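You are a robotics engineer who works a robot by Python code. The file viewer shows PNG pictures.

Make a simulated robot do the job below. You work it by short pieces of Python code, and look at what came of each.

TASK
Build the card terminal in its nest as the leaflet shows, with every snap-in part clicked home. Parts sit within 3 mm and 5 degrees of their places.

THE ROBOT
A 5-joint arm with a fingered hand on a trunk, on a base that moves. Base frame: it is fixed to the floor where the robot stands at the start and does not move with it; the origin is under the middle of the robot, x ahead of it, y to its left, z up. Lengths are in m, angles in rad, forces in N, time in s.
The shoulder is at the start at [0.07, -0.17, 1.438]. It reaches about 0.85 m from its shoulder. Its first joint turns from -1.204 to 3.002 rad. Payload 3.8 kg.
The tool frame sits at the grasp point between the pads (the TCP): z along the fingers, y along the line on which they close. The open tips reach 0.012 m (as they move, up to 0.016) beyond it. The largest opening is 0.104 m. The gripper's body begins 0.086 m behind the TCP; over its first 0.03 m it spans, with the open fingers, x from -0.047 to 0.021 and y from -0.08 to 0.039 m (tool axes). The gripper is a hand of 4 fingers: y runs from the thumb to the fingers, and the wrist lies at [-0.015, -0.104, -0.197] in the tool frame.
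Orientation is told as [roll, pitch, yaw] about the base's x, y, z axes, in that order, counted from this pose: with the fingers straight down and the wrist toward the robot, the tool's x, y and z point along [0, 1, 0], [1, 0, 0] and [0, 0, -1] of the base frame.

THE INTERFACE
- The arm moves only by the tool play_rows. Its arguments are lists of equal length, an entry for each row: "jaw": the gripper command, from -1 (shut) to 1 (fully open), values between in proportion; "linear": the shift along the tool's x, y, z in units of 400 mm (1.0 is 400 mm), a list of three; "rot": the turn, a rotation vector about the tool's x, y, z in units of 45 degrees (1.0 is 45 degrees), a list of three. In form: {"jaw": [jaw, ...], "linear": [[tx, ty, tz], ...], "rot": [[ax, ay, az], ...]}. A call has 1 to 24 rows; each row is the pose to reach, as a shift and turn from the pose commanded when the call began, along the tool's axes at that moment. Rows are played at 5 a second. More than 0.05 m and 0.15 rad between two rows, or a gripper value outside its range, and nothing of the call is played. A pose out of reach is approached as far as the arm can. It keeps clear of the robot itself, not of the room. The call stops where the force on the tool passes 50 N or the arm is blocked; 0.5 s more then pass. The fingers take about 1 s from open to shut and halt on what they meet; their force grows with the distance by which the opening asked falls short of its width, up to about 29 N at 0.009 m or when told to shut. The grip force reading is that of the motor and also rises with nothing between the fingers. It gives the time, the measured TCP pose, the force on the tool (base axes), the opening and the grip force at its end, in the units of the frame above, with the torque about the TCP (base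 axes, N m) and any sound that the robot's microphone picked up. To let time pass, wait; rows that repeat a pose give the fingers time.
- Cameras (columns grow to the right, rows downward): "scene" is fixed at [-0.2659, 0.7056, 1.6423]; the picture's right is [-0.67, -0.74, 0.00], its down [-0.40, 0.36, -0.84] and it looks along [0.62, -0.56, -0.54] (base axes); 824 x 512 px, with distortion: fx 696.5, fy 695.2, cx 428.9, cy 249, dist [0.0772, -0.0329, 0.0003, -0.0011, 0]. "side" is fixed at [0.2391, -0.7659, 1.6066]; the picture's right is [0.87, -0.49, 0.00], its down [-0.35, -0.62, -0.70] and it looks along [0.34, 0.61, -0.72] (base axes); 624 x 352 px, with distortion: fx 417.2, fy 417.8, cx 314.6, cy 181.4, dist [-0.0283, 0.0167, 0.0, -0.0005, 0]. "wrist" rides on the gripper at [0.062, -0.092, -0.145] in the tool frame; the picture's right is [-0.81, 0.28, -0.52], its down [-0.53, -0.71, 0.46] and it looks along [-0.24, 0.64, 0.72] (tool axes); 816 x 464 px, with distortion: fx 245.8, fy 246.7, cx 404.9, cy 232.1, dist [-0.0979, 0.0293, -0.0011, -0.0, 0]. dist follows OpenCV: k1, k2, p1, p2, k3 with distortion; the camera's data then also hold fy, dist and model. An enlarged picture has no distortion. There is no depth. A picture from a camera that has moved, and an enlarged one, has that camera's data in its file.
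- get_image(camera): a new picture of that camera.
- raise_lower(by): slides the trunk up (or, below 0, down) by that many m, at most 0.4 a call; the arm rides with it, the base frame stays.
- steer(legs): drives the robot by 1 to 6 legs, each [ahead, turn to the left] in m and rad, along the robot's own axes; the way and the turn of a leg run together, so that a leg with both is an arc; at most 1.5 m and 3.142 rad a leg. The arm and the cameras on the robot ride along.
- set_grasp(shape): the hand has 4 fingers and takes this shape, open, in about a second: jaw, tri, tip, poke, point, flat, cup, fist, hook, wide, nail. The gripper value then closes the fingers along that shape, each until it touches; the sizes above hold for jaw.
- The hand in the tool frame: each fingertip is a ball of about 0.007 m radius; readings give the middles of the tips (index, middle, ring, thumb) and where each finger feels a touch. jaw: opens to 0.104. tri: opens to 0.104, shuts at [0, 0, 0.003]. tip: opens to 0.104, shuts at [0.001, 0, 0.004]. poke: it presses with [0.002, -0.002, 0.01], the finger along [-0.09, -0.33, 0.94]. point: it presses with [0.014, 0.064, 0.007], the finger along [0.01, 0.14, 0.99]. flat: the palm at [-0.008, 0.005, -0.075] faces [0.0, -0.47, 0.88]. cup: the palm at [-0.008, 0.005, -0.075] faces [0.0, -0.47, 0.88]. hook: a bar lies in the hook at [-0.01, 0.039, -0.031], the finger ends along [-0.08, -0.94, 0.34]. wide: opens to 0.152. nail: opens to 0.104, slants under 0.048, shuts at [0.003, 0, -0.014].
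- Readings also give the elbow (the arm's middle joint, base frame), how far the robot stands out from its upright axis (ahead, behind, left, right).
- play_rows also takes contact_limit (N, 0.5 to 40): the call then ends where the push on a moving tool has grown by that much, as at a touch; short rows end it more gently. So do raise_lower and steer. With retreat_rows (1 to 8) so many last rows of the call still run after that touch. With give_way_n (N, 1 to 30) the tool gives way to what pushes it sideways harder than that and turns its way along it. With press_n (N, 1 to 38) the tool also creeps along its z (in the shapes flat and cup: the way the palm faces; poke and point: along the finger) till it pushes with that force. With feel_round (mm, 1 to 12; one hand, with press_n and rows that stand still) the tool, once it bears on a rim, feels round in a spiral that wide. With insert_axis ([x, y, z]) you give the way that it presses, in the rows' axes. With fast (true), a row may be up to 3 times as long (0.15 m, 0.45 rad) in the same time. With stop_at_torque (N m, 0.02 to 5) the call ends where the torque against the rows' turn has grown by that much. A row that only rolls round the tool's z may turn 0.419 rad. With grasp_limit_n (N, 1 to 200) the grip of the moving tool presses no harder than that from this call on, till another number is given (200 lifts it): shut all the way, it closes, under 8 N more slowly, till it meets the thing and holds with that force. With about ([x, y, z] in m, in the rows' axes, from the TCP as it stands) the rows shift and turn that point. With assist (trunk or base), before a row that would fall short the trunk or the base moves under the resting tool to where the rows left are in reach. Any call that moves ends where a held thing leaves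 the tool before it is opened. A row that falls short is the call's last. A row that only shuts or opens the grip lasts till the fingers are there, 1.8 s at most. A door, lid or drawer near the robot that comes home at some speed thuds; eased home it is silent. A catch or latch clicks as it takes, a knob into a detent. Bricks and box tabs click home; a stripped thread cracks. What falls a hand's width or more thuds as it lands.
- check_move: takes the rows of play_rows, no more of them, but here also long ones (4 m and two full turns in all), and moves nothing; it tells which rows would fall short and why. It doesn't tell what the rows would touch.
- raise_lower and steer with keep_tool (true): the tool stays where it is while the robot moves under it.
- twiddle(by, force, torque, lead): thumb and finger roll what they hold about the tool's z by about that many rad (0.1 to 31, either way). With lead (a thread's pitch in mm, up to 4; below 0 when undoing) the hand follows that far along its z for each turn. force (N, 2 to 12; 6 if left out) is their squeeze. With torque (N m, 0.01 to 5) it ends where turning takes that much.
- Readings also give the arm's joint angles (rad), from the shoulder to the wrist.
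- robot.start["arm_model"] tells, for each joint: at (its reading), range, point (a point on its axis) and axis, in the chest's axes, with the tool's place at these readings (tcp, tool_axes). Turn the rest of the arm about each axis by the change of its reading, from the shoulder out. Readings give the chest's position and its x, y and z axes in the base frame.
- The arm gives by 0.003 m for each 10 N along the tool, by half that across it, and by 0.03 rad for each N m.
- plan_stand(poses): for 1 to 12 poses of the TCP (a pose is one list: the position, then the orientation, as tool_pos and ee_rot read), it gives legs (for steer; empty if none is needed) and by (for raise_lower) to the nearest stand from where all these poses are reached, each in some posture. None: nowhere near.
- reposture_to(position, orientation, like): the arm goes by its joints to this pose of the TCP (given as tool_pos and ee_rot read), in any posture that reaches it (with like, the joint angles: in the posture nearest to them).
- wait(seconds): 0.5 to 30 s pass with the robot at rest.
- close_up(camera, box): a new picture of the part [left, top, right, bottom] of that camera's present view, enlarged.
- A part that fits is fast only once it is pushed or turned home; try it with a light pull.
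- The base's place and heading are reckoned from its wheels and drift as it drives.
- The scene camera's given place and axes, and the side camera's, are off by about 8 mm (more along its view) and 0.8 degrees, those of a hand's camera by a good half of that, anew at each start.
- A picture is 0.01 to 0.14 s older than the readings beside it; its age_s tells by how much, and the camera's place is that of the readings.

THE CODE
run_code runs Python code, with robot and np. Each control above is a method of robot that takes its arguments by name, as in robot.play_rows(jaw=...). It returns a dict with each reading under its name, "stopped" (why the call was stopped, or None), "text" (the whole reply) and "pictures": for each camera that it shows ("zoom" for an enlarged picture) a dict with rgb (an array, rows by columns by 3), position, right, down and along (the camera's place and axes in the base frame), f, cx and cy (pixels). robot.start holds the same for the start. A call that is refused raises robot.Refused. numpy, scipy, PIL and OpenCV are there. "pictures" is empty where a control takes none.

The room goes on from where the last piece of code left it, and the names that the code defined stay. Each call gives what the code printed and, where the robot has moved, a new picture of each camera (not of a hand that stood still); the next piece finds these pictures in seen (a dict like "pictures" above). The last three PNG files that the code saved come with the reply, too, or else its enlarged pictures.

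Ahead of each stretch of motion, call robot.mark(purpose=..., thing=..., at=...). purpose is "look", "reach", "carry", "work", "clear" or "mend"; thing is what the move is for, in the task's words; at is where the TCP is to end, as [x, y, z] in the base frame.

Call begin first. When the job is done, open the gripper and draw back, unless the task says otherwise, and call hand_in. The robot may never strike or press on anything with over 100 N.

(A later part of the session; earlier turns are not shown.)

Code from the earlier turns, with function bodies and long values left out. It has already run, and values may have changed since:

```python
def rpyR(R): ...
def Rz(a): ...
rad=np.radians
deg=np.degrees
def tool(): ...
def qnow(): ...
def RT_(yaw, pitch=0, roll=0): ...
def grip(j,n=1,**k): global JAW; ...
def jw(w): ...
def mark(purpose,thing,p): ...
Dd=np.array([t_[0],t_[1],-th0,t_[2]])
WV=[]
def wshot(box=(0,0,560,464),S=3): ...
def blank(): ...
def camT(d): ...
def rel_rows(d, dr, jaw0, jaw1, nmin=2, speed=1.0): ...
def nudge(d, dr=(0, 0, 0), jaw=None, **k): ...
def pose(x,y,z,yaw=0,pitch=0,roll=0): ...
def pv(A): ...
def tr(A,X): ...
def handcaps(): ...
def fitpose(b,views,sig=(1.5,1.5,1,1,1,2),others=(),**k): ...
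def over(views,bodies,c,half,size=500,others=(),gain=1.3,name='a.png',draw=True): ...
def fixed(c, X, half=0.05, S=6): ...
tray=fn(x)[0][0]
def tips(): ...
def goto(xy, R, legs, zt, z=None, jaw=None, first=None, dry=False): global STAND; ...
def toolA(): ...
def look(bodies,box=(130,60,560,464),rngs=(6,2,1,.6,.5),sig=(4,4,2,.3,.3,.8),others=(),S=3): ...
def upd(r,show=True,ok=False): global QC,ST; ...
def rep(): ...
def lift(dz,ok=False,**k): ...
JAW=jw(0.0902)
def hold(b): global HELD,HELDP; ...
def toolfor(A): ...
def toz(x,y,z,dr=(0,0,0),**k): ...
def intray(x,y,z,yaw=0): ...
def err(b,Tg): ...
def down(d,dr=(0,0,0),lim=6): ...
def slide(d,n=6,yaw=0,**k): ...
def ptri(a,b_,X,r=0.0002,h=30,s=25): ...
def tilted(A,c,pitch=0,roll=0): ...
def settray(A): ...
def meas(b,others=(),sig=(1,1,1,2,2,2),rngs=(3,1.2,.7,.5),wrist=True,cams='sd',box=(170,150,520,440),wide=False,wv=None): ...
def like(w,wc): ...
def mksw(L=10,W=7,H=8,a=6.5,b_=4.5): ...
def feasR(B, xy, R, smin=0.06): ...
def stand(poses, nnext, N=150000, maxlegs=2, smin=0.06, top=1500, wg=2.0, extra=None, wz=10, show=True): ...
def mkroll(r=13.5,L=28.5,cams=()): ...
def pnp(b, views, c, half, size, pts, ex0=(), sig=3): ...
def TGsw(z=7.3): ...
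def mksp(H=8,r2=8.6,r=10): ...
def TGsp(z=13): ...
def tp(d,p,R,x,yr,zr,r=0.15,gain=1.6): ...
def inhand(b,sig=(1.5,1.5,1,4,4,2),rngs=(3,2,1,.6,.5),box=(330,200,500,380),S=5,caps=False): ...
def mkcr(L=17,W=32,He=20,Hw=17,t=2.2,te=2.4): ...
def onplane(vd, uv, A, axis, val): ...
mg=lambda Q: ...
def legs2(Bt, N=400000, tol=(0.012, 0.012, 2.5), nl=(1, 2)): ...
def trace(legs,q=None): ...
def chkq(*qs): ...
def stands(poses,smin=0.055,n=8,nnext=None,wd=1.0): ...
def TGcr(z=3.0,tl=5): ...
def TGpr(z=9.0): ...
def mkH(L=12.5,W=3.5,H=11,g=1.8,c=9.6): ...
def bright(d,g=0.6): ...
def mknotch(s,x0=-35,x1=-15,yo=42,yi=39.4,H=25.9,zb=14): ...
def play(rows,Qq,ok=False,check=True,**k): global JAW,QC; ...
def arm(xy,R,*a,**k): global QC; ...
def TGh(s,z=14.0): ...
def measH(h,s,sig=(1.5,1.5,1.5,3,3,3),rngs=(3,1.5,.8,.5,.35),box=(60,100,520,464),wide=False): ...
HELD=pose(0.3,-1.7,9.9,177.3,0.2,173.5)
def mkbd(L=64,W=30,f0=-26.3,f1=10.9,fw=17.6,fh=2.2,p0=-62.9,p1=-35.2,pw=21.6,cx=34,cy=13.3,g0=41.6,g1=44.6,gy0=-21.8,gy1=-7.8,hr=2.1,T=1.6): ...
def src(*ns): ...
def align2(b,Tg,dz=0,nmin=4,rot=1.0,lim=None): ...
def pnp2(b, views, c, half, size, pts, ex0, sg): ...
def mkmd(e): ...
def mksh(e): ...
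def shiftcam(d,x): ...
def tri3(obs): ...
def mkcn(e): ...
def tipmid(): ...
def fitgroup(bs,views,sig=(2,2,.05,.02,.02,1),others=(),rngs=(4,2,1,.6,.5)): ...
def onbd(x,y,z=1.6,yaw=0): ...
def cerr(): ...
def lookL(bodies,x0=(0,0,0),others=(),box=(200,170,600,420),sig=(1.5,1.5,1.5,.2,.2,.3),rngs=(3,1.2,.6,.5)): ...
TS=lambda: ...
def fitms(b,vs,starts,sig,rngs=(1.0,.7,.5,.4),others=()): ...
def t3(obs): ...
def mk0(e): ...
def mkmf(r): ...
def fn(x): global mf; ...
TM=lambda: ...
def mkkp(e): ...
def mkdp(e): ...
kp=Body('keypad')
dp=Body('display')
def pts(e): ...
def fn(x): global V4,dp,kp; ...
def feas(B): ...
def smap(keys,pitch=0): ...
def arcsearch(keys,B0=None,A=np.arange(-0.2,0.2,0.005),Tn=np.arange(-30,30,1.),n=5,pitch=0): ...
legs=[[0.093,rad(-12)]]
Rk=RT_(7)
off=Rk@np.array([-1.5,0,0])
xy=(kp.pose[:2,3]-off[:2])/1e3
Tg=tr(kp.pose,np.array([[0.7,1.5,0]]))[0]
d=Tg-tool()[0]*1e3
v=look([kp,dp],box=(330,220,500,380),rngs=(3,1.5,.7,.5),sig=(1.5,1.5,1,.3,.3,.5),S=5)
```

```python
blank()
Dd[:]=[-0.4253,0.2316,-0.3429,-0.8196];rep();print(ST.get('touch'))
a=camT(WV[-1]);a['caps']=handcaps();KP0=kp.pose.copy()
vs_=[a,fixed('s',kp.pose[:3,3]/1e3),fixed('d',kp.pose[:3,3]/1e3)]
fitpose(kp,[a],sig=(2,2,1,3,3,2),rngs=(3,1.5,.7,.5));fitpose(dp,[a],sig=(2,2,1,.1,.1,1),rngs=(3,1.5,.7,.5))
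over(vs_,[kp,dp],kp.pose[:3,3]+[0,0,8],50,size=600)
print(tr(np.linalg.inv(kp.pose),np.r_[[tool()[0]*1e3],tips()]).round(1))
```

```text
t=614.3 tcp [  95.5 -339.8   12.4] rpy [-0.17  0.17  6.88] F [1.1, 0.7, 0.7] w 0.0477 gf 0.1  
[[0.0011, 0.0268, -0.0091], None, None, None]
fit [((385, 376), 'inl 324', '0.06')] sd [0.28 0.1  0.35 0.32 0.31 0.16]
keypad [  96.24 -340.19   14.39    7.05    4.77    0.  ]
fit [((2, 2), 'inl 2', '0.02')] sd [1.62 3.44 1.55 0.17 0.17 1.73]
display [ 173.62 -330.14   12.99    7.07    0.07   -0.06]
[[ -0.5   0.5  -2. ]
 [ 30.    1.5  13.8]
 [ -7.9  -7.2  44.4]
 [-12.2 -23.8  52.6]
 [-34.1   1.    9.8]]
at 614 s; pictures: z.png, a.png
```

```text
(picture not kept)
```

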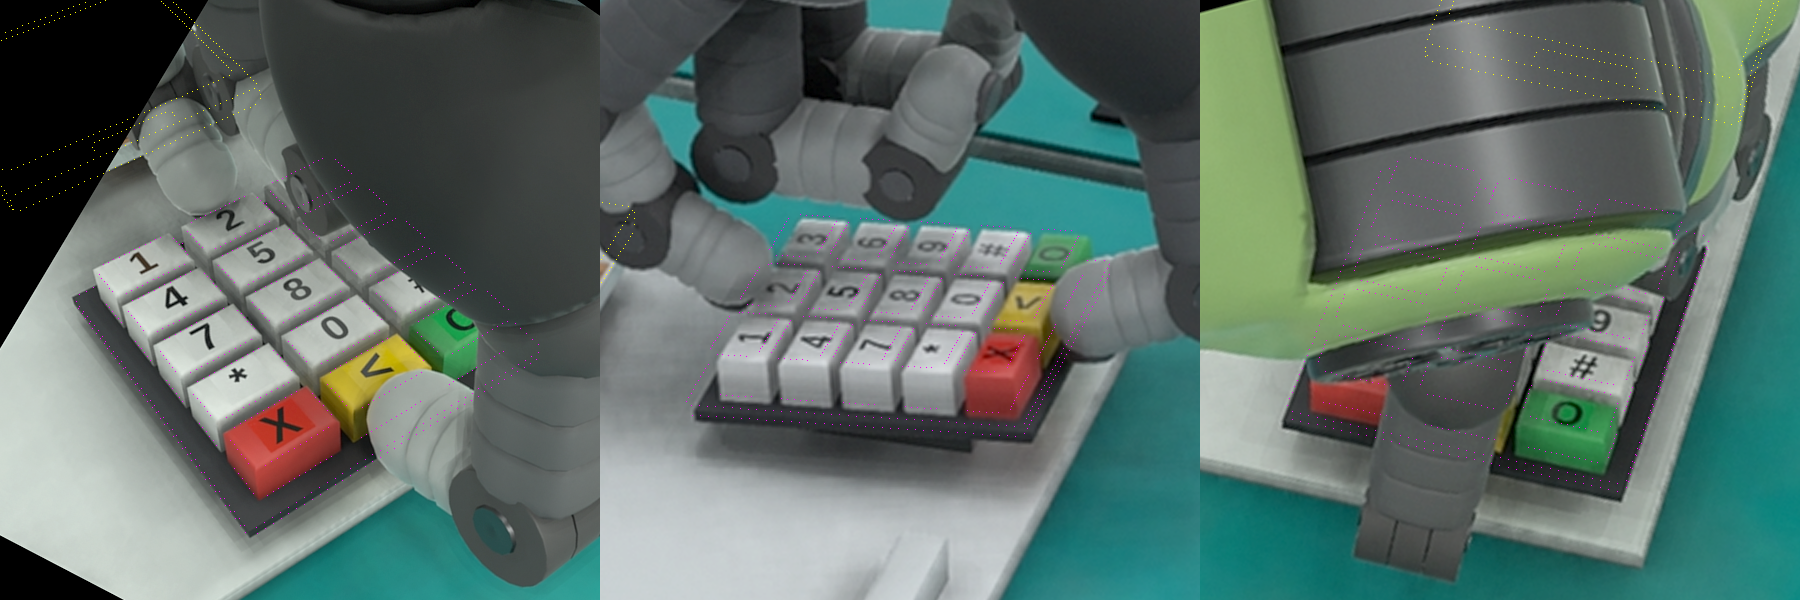

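```python
blank()
dp.pose=pose(171.17,-330.45,12.38,7.11)
ax=Rz(rad(7))@np.array([0,-1.2,0])
nudge([0.3,0,0.6],ax)
mark('reach','keypad',tool()[0])
grip(-1,2,grasp_limit_n=5);print(ST['touch'],ST['fingertips'])
w=wshot((330,220,500,380),5);a=camT(w);a['caps']=handcaps()
kp.pose=pose(95.5,-340.2,12.8,7)
fitpose(kp,[a],sig=(2,2,1,3,3,2),rngs=(4,3,1.5,.7,.5))
over([a,fixed('s',kp.pose[:3,3]/1e3)],[kp],kp.pose[:3,3]+[0,0,8],50,size=700)
print(tr(np.linalg.inv(kp.pose),np.r_[[tool()[0]*1e3],tips()]).round(1))
```

```text
t=615.5 tcp [  95.7 -340.2   14.6] rpy [ 0.29 -0.92  6.94] F [-0.2, -0.3, -0.3] w 0.0474 gf 0.1  
t=616.8 tcp [  95.5 -340.3   15.1] rpy [ 0.29 -0.92  6.94] F [-0.4, 0.5, 1.3] w 0.0445 gf 4.9  {'mean force': [-0.52, 0.2, 1.3]}
[[-0.0018, 0.0266, -0.0085], None, None, [-0.0016, -0.025, -0.0064]] [[0.0011, 0.0308, -0.0145], [-0.0082, -0.0038, -0.0544], [-0.0256, -0.0069, -0.0622], [0.0005, -0.0302, -0.0153]]
fit [((405, 385), 'inl 332', '0.06')] sd [0.26 0.09 0.32 0.33 0.32 0.16]
keypad [  96.66 -340.55   13.87    6.64    0.41   -0.14]
[[ -1.1   0.4   1.2]
 [ 29.3   1.5  16.4]
 [ -6.1  -8.3  55.5]
 [ -9.3 -25.7  63.1]
 [-31.6   0.6  15.8]]
at 617 s; pictures: scene, wrist, side, z.png, a.png
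```

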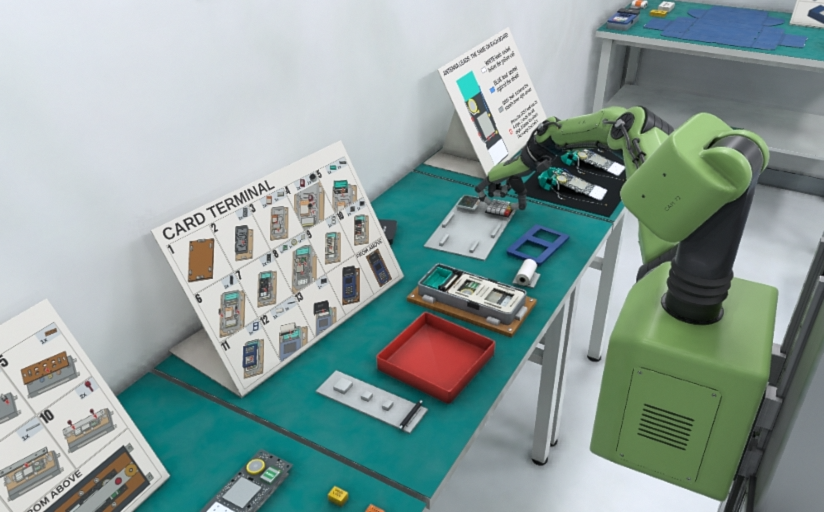

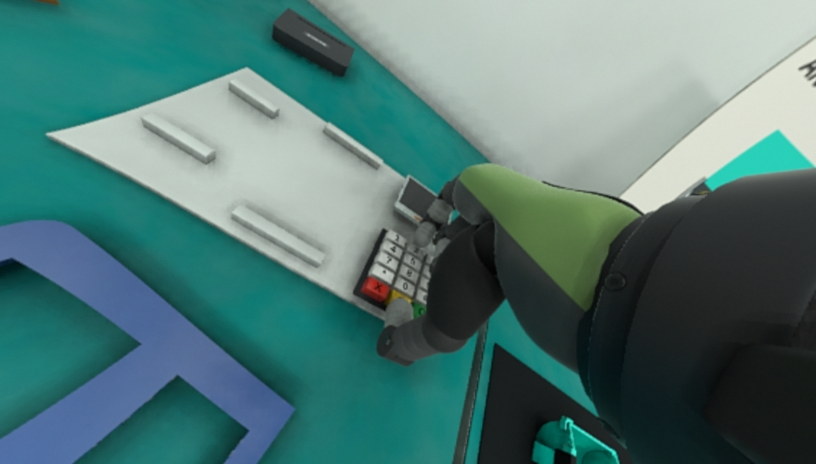

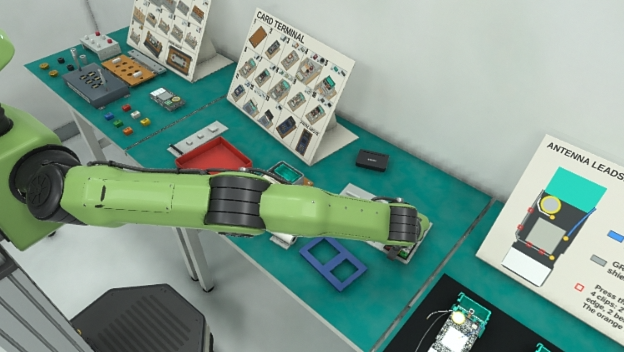

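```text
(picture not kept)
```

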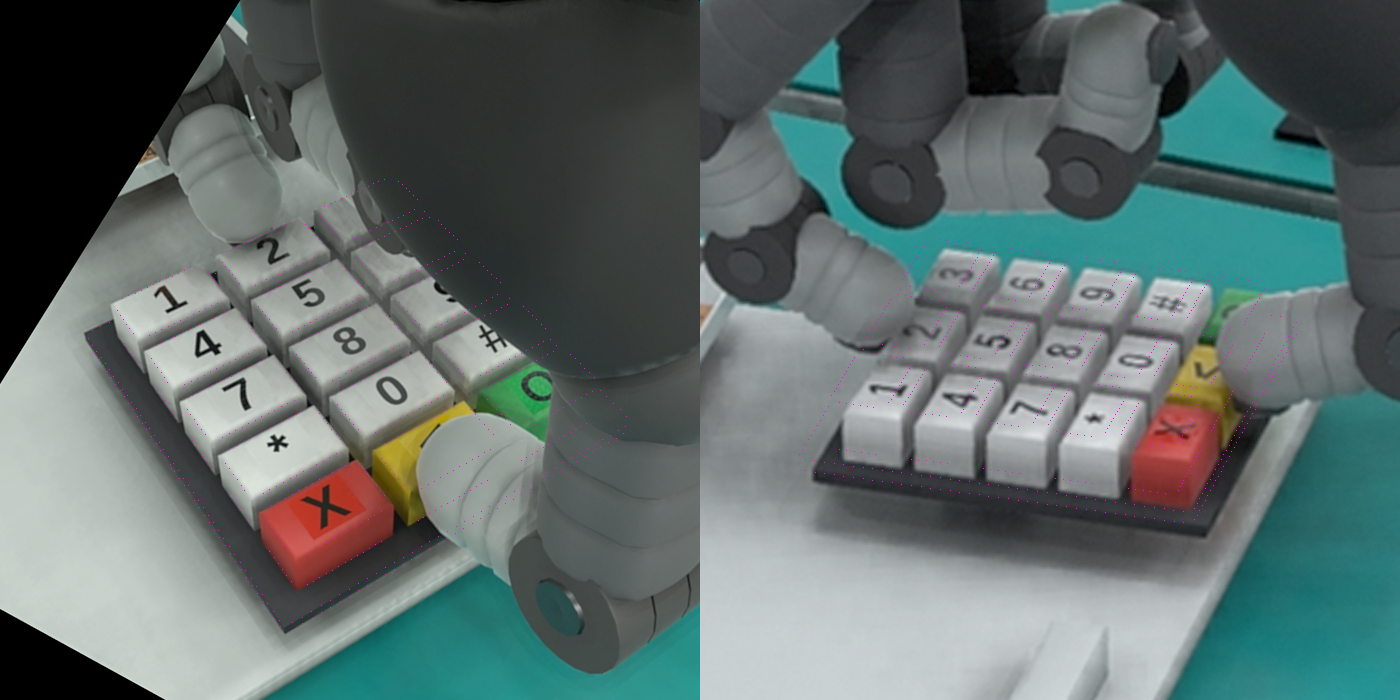

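```python
blank()
hold(kp);H0=HELD.copy();print(pv(HELD))
Tk=mf.pose@pose(-28.25,0,2);p_,R_=toolfor(Tk);mark('carry','keypad',p_)
lift(0.012)
a=inhand(kp,box=(330,220,500,380),caps=True);print(ST['touch']);print(pv(np.linalg.inv(H0)@HELD))
over([a,fixed('s',kp.pose[:3,3]/1e3)],[kp],kp.pose[:3,3]+[0,0,8],50,size=600)
```

```text
[ -0.38   1.07   1.25  90.3   -1.33 179.57]
t=617.7 tcp [  95.4 -339.8   24. ] rpy [ 0.17 -1.09  6.94] F [0.5, -0.3, -0.4] w 0.0443 gf 5.1  
fit [((400, 377), 'inl 330', '0.07')] sd [0.26 0.08 0.33 0.34 0.34 0.16]
keypad [  95.92 -340.97   23.04    6.68    0.2    -3.14]
held [ -1.19   0.38   0.96  90.26  -1.29 176.69]
[[-0.0034, 0.0261, -0.0075], None, None, [-0.0023, -0.0252, -0.0068]]
[-0.69 -0.82  0.26  0.04 -0.04 -2.88]
at 618 s; pictures: scene, wrist, side, z.png, a.png
```

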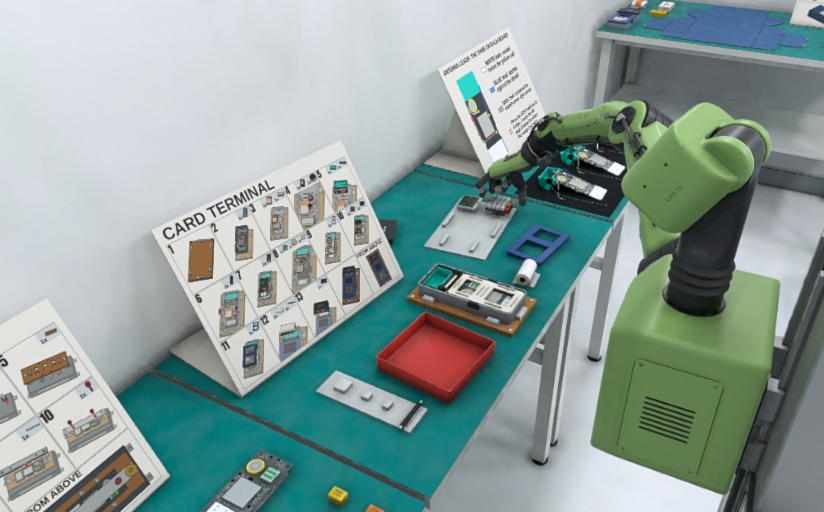

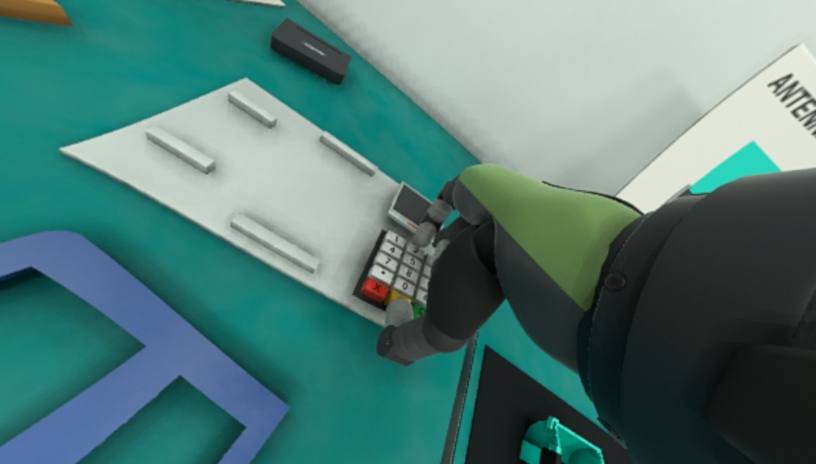

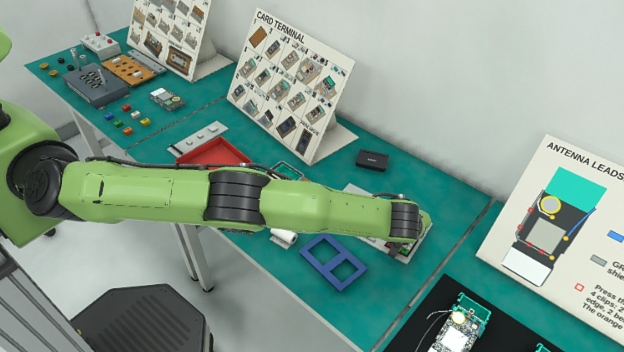

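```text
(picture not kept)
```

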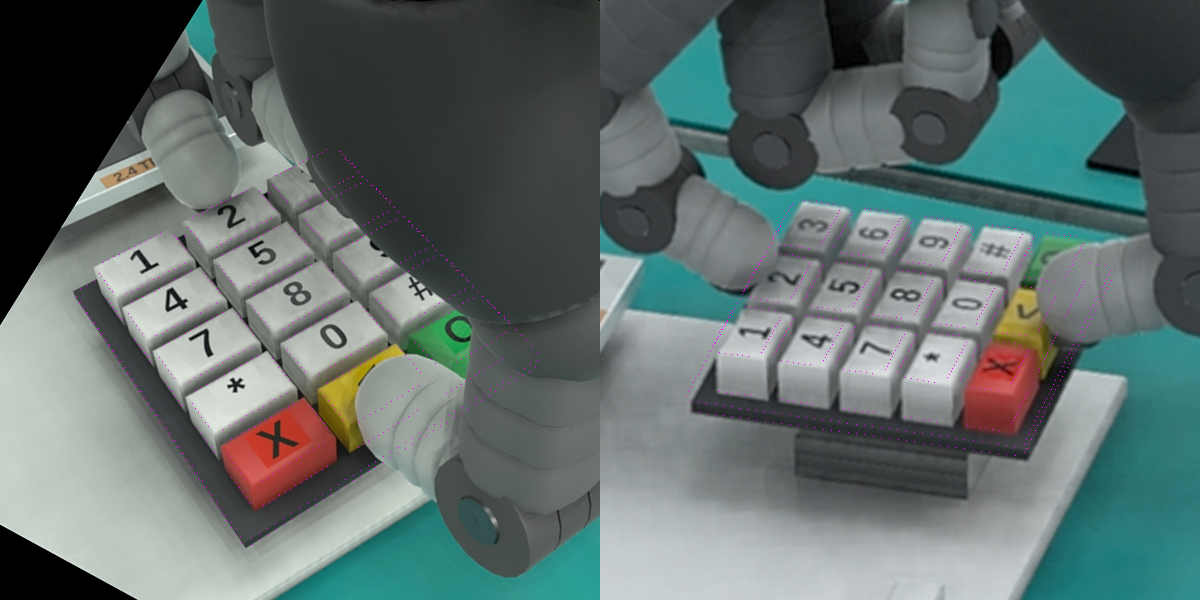

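```python
blank()
HELD=H0.copy();p_,R_=toolfor(Tk);print(p_,deg(rpyR(R_)))
arm(p_[:2],R_,JAW,zmin=0.056,z=0.052)
a=inhand(kp,sig=(1.5,1.5,1,10,4,2),rngs=(6,3,2,1,.6,.5),box=(330,220,500,380),caps=True);print(ST['touch']);print(pv(np.linalg.inv(H0)@HELD))
vs=meas(kp,sig=(1,1,1,2,1,1),wide=False)
over(vs,[kp,mf],kp.pose[:3,3]+[0,0,0],55,size=600)
```

```text
[-0.059   0.0008  0.0362] [ 0.4349 -1.2591  0.1651]
dq [ 0.0015 -0.0149 -0.0064  0.0084 -0.0185]
t=624.9 tcp [-58.2  -0.1  52.3] rpy [ 0.46 -1.15  0.52] F [0.2, -1.0, -0.2] w 0.044 gf 5.0  
fit [((401, 371), 'inl 349', '0.06')] sd [0.25 0.09 0.33 0.32 0.34 0.14]
keypad [-57.29  -2.31  51.14  -0.23   0.11  -8.89]
held [ -2.22   0.9    1.16  90.76  -1.25 170.64]
[[-0.0029, 0.0264, -0.0064], None, None, [-0.002, -0.0247, -0.0066]]
[-0.16 -1.84  0.07 -0.46 -0.08 -8.92]
tray [ 0.22  0.41  9.98  0.1   0.06 -0.05]
fit [((655, 589), 'inl 568', '0.03')] sd [0.04 0.05 0.16 0.07 0.05 0.02]
cam moved [-2.72  0.08 -1.73 -0.07 -0.14  0.06]
tcp moved by [-2.72  0.08 -1.73] turn [-0.07 -0.14  0.06]
fit [((389, 364), 'inl 332', '0.13'), ((503, 493), 'inl 421', '0.08'), ((467, 377), 'inl 330', '0.09')] sd [0.04 0.04 0.04 0.11 0.11 0.08]
keypad [-59.99  -2.18  49.75   0.1   -0.24  -8.86]
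in shell [-60.26  -2.52  39.7   -0.    -0.3   -8.82]
at 625 s; pictures: scene, wrist, side, z.png, a.png
```

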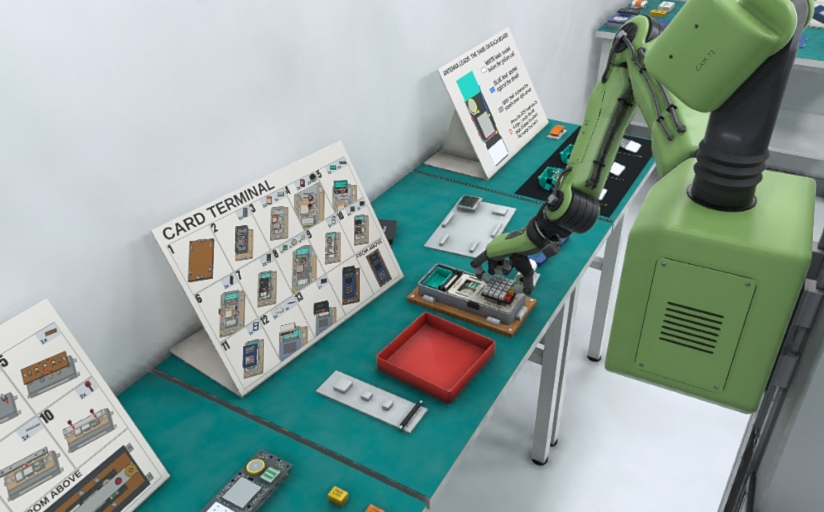

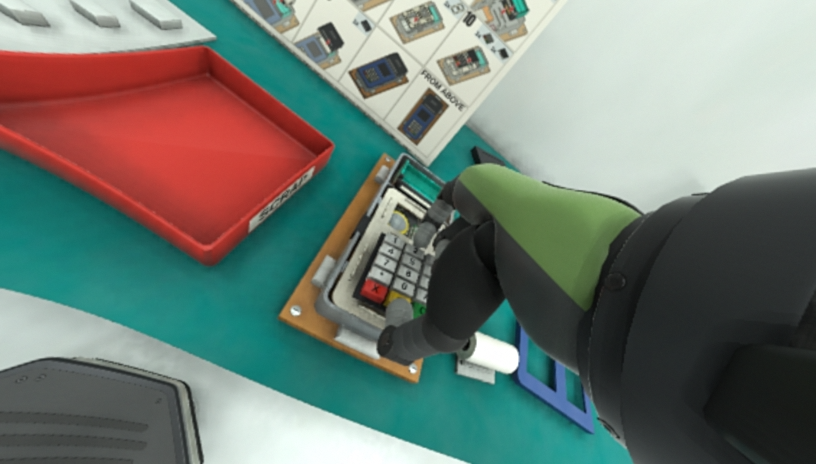

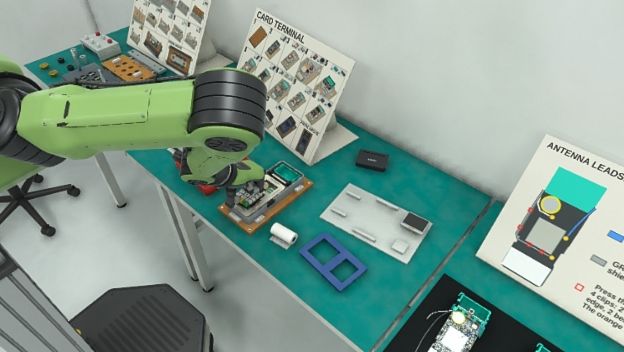

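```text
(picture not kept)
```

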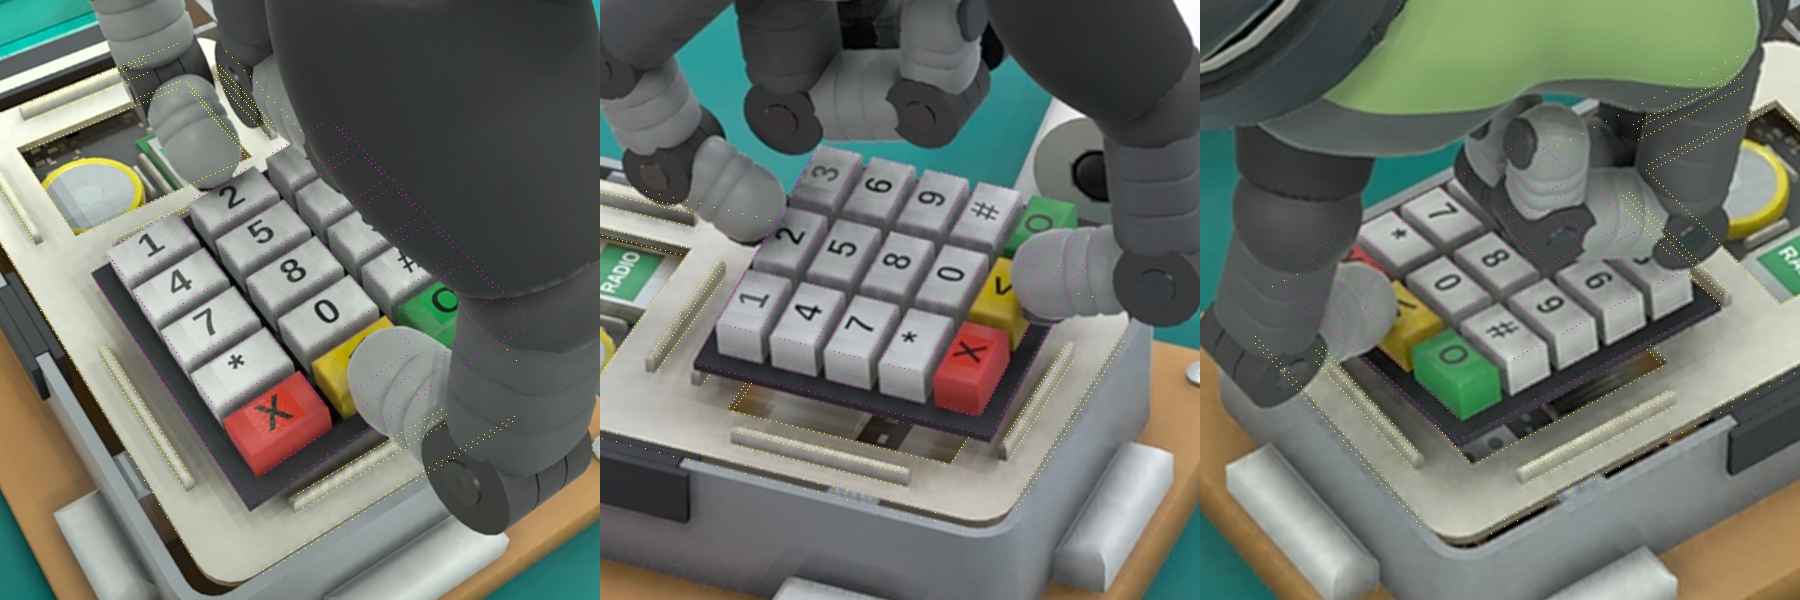

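```python
blank()
fitpose(mf,vs,sig=(.3,.3,.1,.1,.1,.2),rngs=(.8,.5,.4),others=[kp,tray])
Tk=mf.pose@pose(-28.25,0,2);print(pv(Tk));hold(kp)
align2(kp,Tk@pose(0,0.1,0,0,0,1.5),dz=5.0,lim=3)
a=inhand(kp,sig=(1.5,1.5,1,4,2,2),rngs=(3,2,1,.6,.5),box=(330,220,500,380),caps=True);print(ST['touch'])
vs=meas(kp,sig=(1,1,1,2,1,1));Tk=mf.pose@pose(-28.25,0,2);print(err(kp,Tk))
over(vs,[kp,mf],kp.pose[:3,3]+[0,0,0],55,size=600)
```

```text
fit [((501, 426), 'inl 390', '0.12'), ((710, 662), 'inl 599', '0.09'), ((583, 520), 'inl 425', '0.08')] sd [0.03 0.03 0.03 0.06 0.03 0.04]
mid [-29.76   0.38  32.96  -0.12   0.07   0.01]
[-58.01   0.44  34.99  -0.12   0.07   0.01]
align by [ 2.    2.54 -9.38] [10.37  0.31 -0.2 ]
t=626.9 tcp [-59.    3.   41.8] rpy [10.83 -1.15 -0.11] F [-0.5, 0.1, 0.1] w 0.044 gf 5.3  
fit [((404, 366), 'inl 326', '0.06')] sd [0.24 0.05 0.33 0.32 0.33 0.13]
keypad [-57.95   1.25  40.04  -0.4    0.1    1.15]
held [ -2.05   1.04   1.39  90.52  -1.17 170.31]
[[-0.0033, 0.0266, -0.0064], None, None, [-0.0024, -0.0251, -0.0064]]
tray [ 0.22  0.41  9.98  0.1   0.06 -0.05]
fit [((538, 485), 'inl 472', '0.04')] sd [0.04 0.05 0.17 0.1  0.06 0.03]
cam moved [ 0.54 -0.75  0.15  0.04 -0.19 -0.1 ]
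tcp moved by [ 0.54 -0.75  0.15] turn [ 0.04 -0.19 -0.1 ]
fit [((398, 357), 'inl 333', '0.12'), ((478, 462), 'inl 423', '0.07'), ((328, 256), 'inl 183', '0.15')] sd [0.04 0.04 0.04 0.1  0.11 0.08]
keypad [-57.5    0.47  40.62  -0.36  -0.06   1.1 ]
in shell [-57.76   0.14  30.58  -0.46  -0.12   1.15]
[ 0.5   0.04  5.63  1.09 -0.13 -0.24]
at 627 s; pictures: scene, wrist, side, z.png, a.png
```

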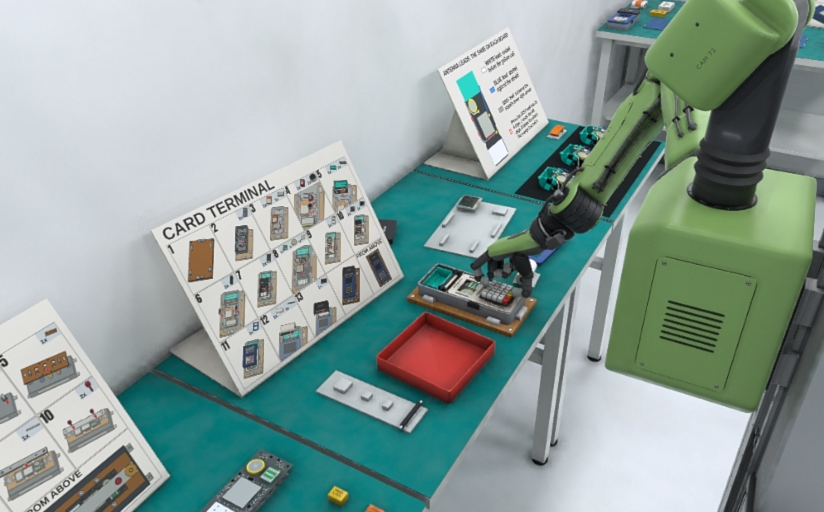

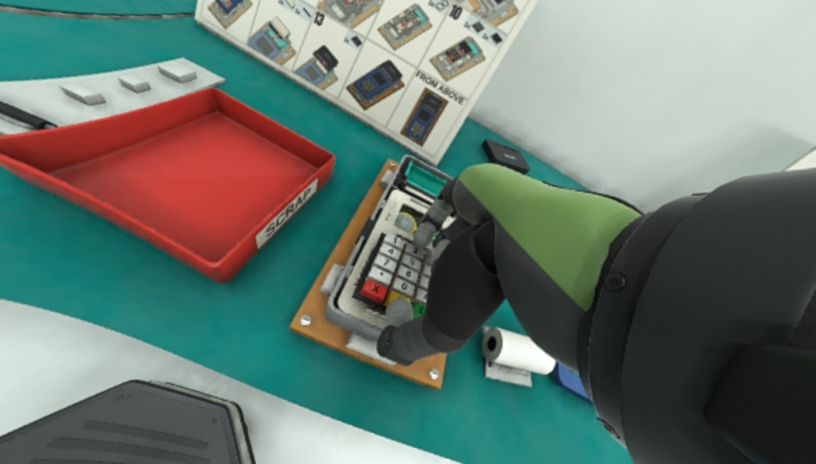

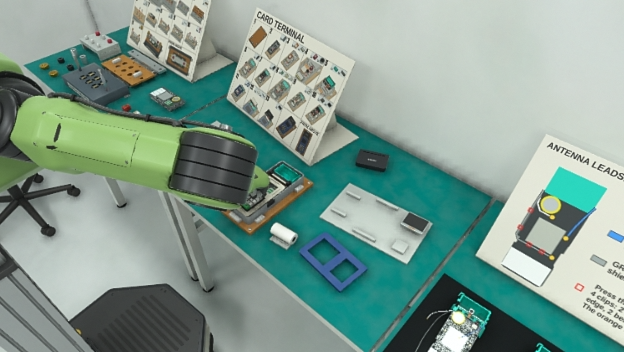

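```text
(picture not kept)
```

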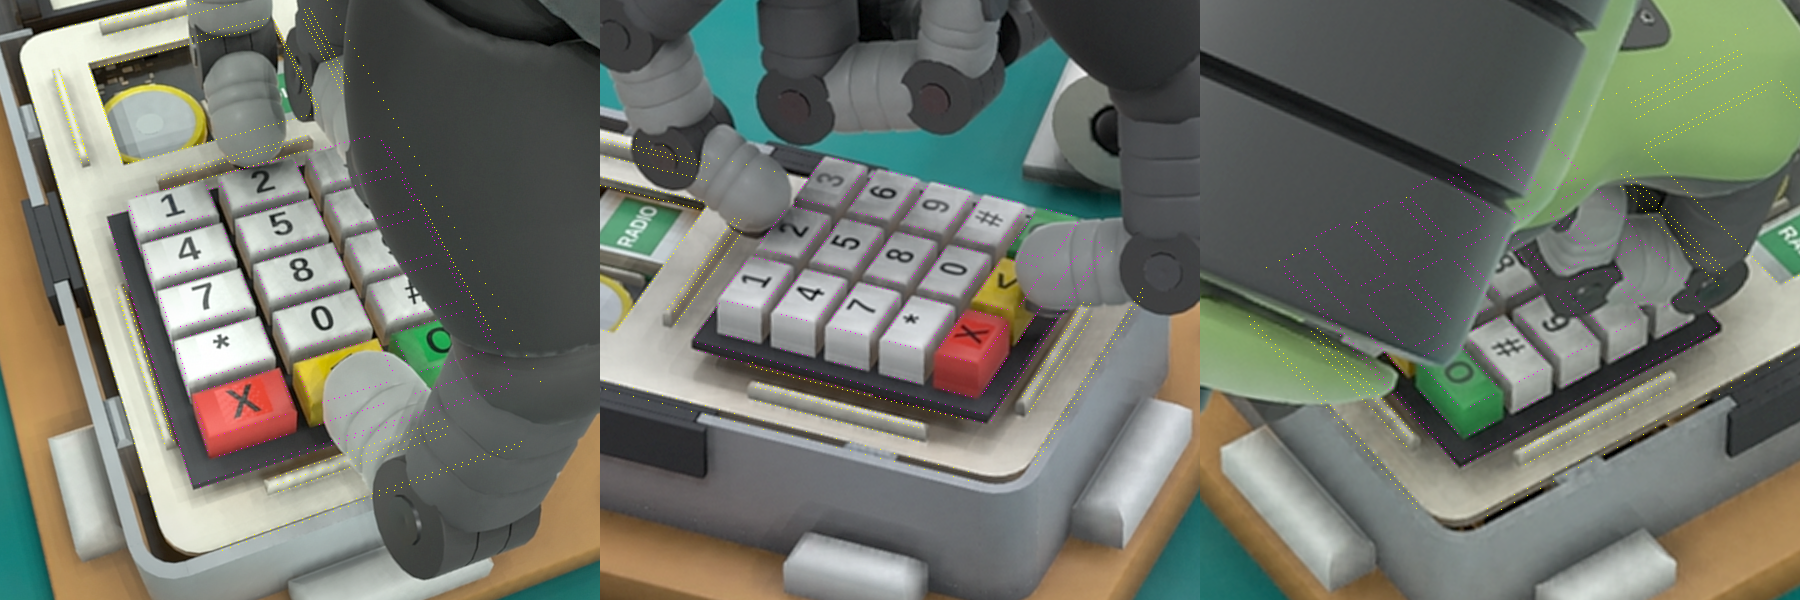

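```python
blank()
hold(kp)
down([-0.45,0,-5.8],lim=2);print(ST['touch'])
kp.pose=toolA()@HELD
vs=meas(kp,sig=(1,1,1,2,2,1));Tk=mf.pose@pose(-28.25,0,2);print(err(kp,Tk))
over(vs,[kp,mf],kp.pose[:3,3]+[0,0,0],55,size=600,draw=False)
```

```text
t=628.4 tcp [-59.5   0.5  38.4] rpy [10.83 -1.15 -0.2 ] F [0.5, 0.8, 0.1] w 0.044 gf 5.1 the force on the tool changed by as much as was asked; the commanded pose is now the measured one 
[[-0.003, 0.0274, -0.0073], None, None, [-0.0013, -0.0238, -0.0065]]
tray [ 0.09  0.38  9.98  0.11  0.06 -0.04]
fit [((525, 489), 'inl 468', '0.04')] sd [0.05 0.04 0.17 0.1  0.06 0.03]
cam moved [-0.22  1.62 -0.06  0.02 -0.15  0.15]
tcp moved by [-0.22  1.62 -0.06] turn [ 0.02 -0.15  0.15]
fit [((406, 378), 'inl 348', '0.13'), ((472, 432), 'inl 399', '0.07'), ((311, 240), 'inl 163', '0.16')] sd [0.04 0.04 0.05 0.12 0.12 0.08]
keypad [-59.36  -0.38  38.19  -0.71   1.09  -0.86]
in shell [-59.48  -0.67  28.15  -0.82   1.03  -0.82]
[-1.23 -0.78  3.2  -0.87  1.03 -0.6 ]
at 628 s; pictures: scene, wrist, side, z.png, a.png
```

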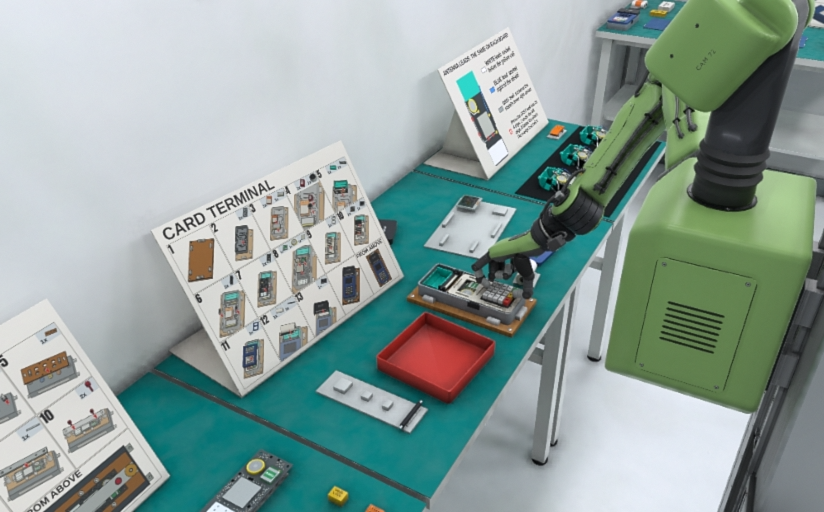

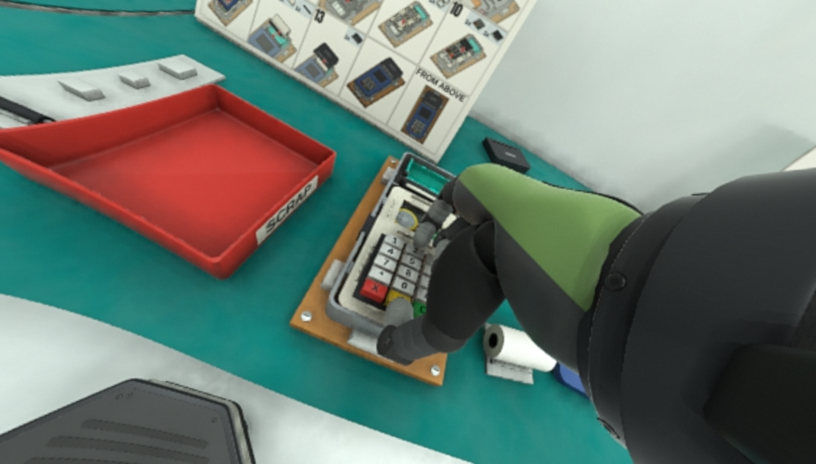

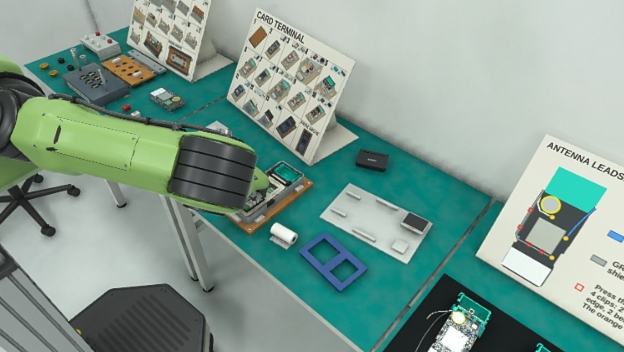

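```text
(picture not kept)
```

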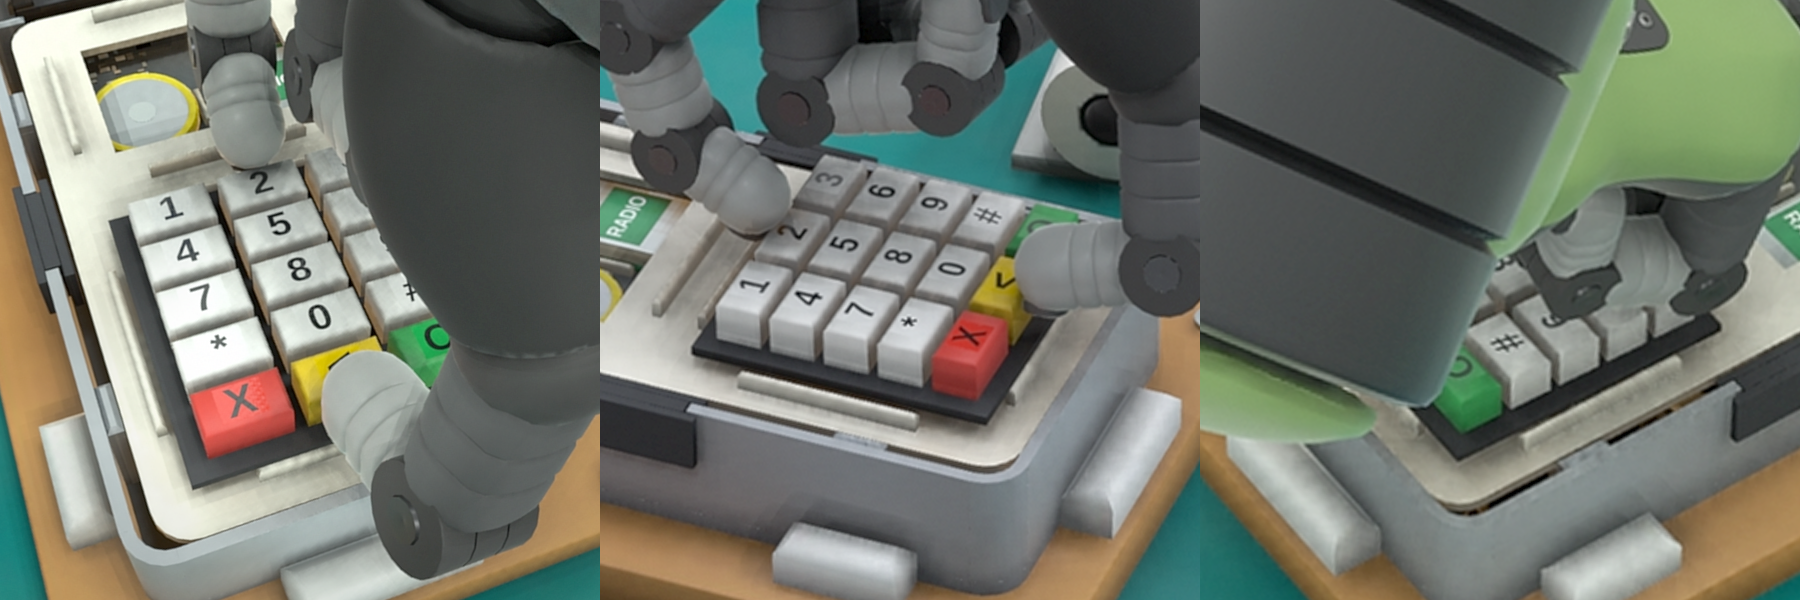

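```python
blank()
hold(kp);QC=qnow()
rows,dz,Qq=rel_rows(np.array([1.2,0.8,0])/1e3,rad(np.array([0,0,0.5])),JAW,JAW);print(dz*1e3,rows)
play(rows,Qq);rep();print(ST['touch'])
kp.pose=toolA()@HELD
vs=meas(kp,sig=(1,1,1,2,2,1));Tk=mf.pose@pose(-28.25,0,2);print(err(kp,Tk))
```

```text
[0.     0.4305 0.8647] {'jaw': [-1.0, -1.0], 'linear': [[0.0011754009596564136, 0.0015224697711453644, -0.0008419568661450331], [0.0023525154593119196, 0.0030451183009341876, -0.001692920644213672]], 'rot': [[0.0010381085206157762, 0.00010829673170529682, -0.005456629000415834], [0.002076217041222324, 0.00021659346340905096, -0.010913258000783061]]}
t=629.1 tcp [-58.7   3.3  39.8] rpy [10.71 -1.2   0.3 ] F [-0.2, 0.0, -0.7] w 0.044 gf 5.2  
[[-0.0035, 0.0271, -0.0067], None, None, [-0.0012, -0.0248, -0.0067]]
tray [ 0.09  0.38  9.98  0.11  0.07 -0.04]
fit [((529, 480), 'inl 468', '0.04')] sd [0.04 0.04 0.16 0.1  0.06 0.03]
cam moved [ 0.39 -1.17  0.73  0.01 -0.13 -0.12]
tcp moved by [ 0.39 -1.17  0.73] turn [ 0.01 -0.13 -0.12]
fit [((389, 367), 'inl 329', '0.12'), ((470, 463), 'inl 391', '0.07'), ((329, 258), 'inl 183', '0.13')] sd [0.04 0.04 0.04 0.11 0.11 0.08]
keypad [-58.     0.33  39.12  -0.29   1.06  -2.  ]
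in shell [-58.12   0.04  29.08  -0.4    0.99  -1.95]
[ 0.13 -0.06  4.13 -2.    0.99 -0.16]
at 629 s; pictures: scene, wrist, side, z.png
```

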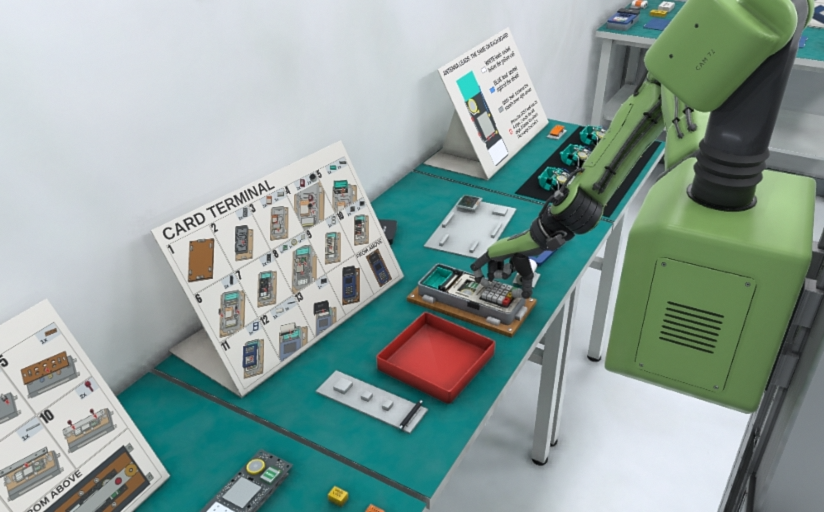

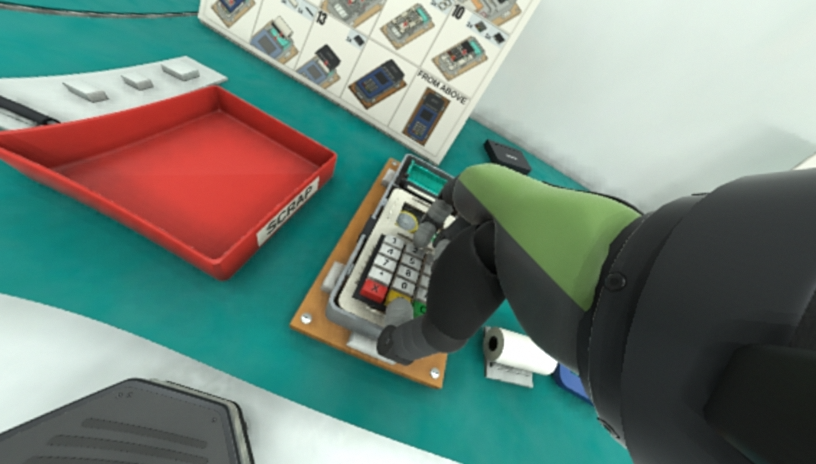

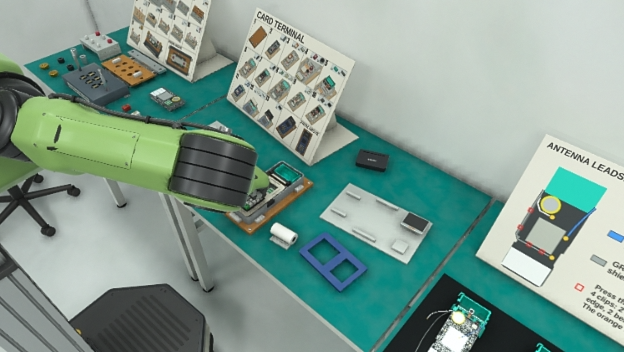

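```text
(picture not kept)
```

```python
blank()
hold(kp)
lift(-0.0046,ok=True,contact_limit=2.5);print(ST['touch'])
kp.pose=toolA()@HELD
vs=meas(kp,sig=(1,1,1,2,2,1));Tk=mf.pose@pose(-28.25,0,2);print(err(kp,Tk))
over(vs,[kp,mf],kp.pose[:3,3]+[0,0,0],55,size=600,draw=False)
```

```text
t=630.3 tcp [-58.8   1.7  36.6] rpy [10.83 -1.15  0.35] F [0.3, -1.0, 1.1] w 0.0443 gf 5.1 the force on the tool changed by as much as was asked; the commanded pose is now the measured one 
[[-0.0032, 0.0264, -0.008], None, None, [-0.0013, -0.0251, -0.0069]]
tray [ 0.07  0.39  9.97  0.11  0.06 -0.04]
fit [((516, 482), 'inl 466', '0.03')] sd [0.05 0.04 0.17 0.1  0.06 0.03]
cam moved [-0.54  1.26 -0.9   0.09 -0.1   0.03]
tcp moved by [-0.54  1.26 -0.9 ] turn [ 0.09 -0.1   0.03]
fit [((399, 371), 'inl 328', '0.11'), ((446, 441), 'inl 377', '0.06'), ((281, 214), 'inl 149', '0.17')] sd [0.04 0.04 0.04 0.11 0.11 0.08]
keypad [-58.44   0.77  35.59  -0.1    0.14  -0.04]
in shell [-58.54   0.48  25.55  -0.21   0.08   0.  ]
[-0.29  0.38  0.6  -0.05  0.07  0.  ]
at 630 s; pictures: scene, wrist, side, z.png, a.png
```

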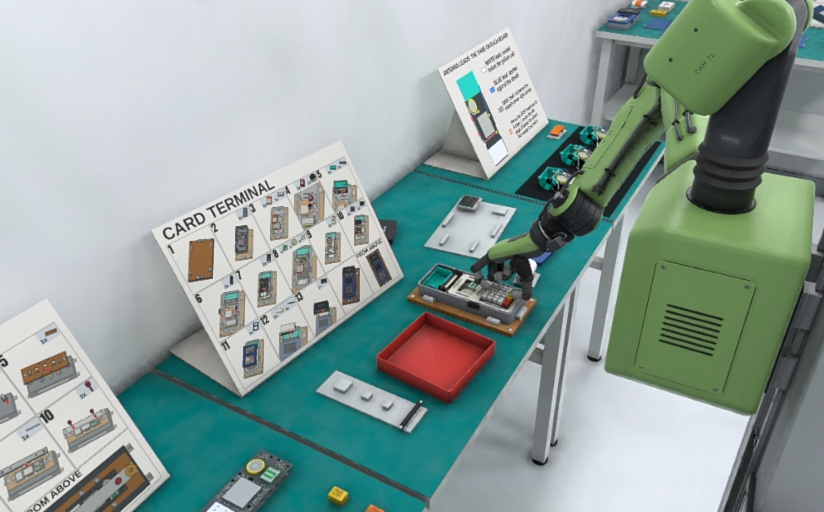

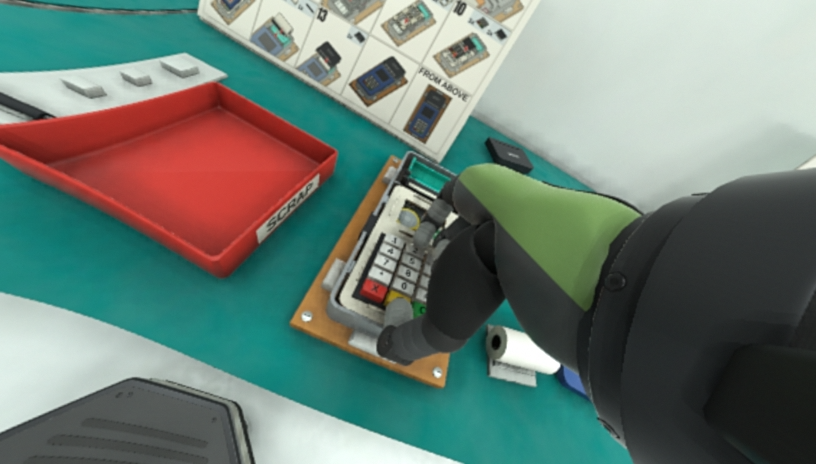

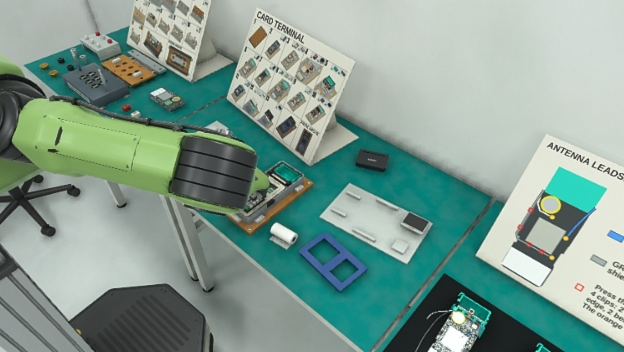

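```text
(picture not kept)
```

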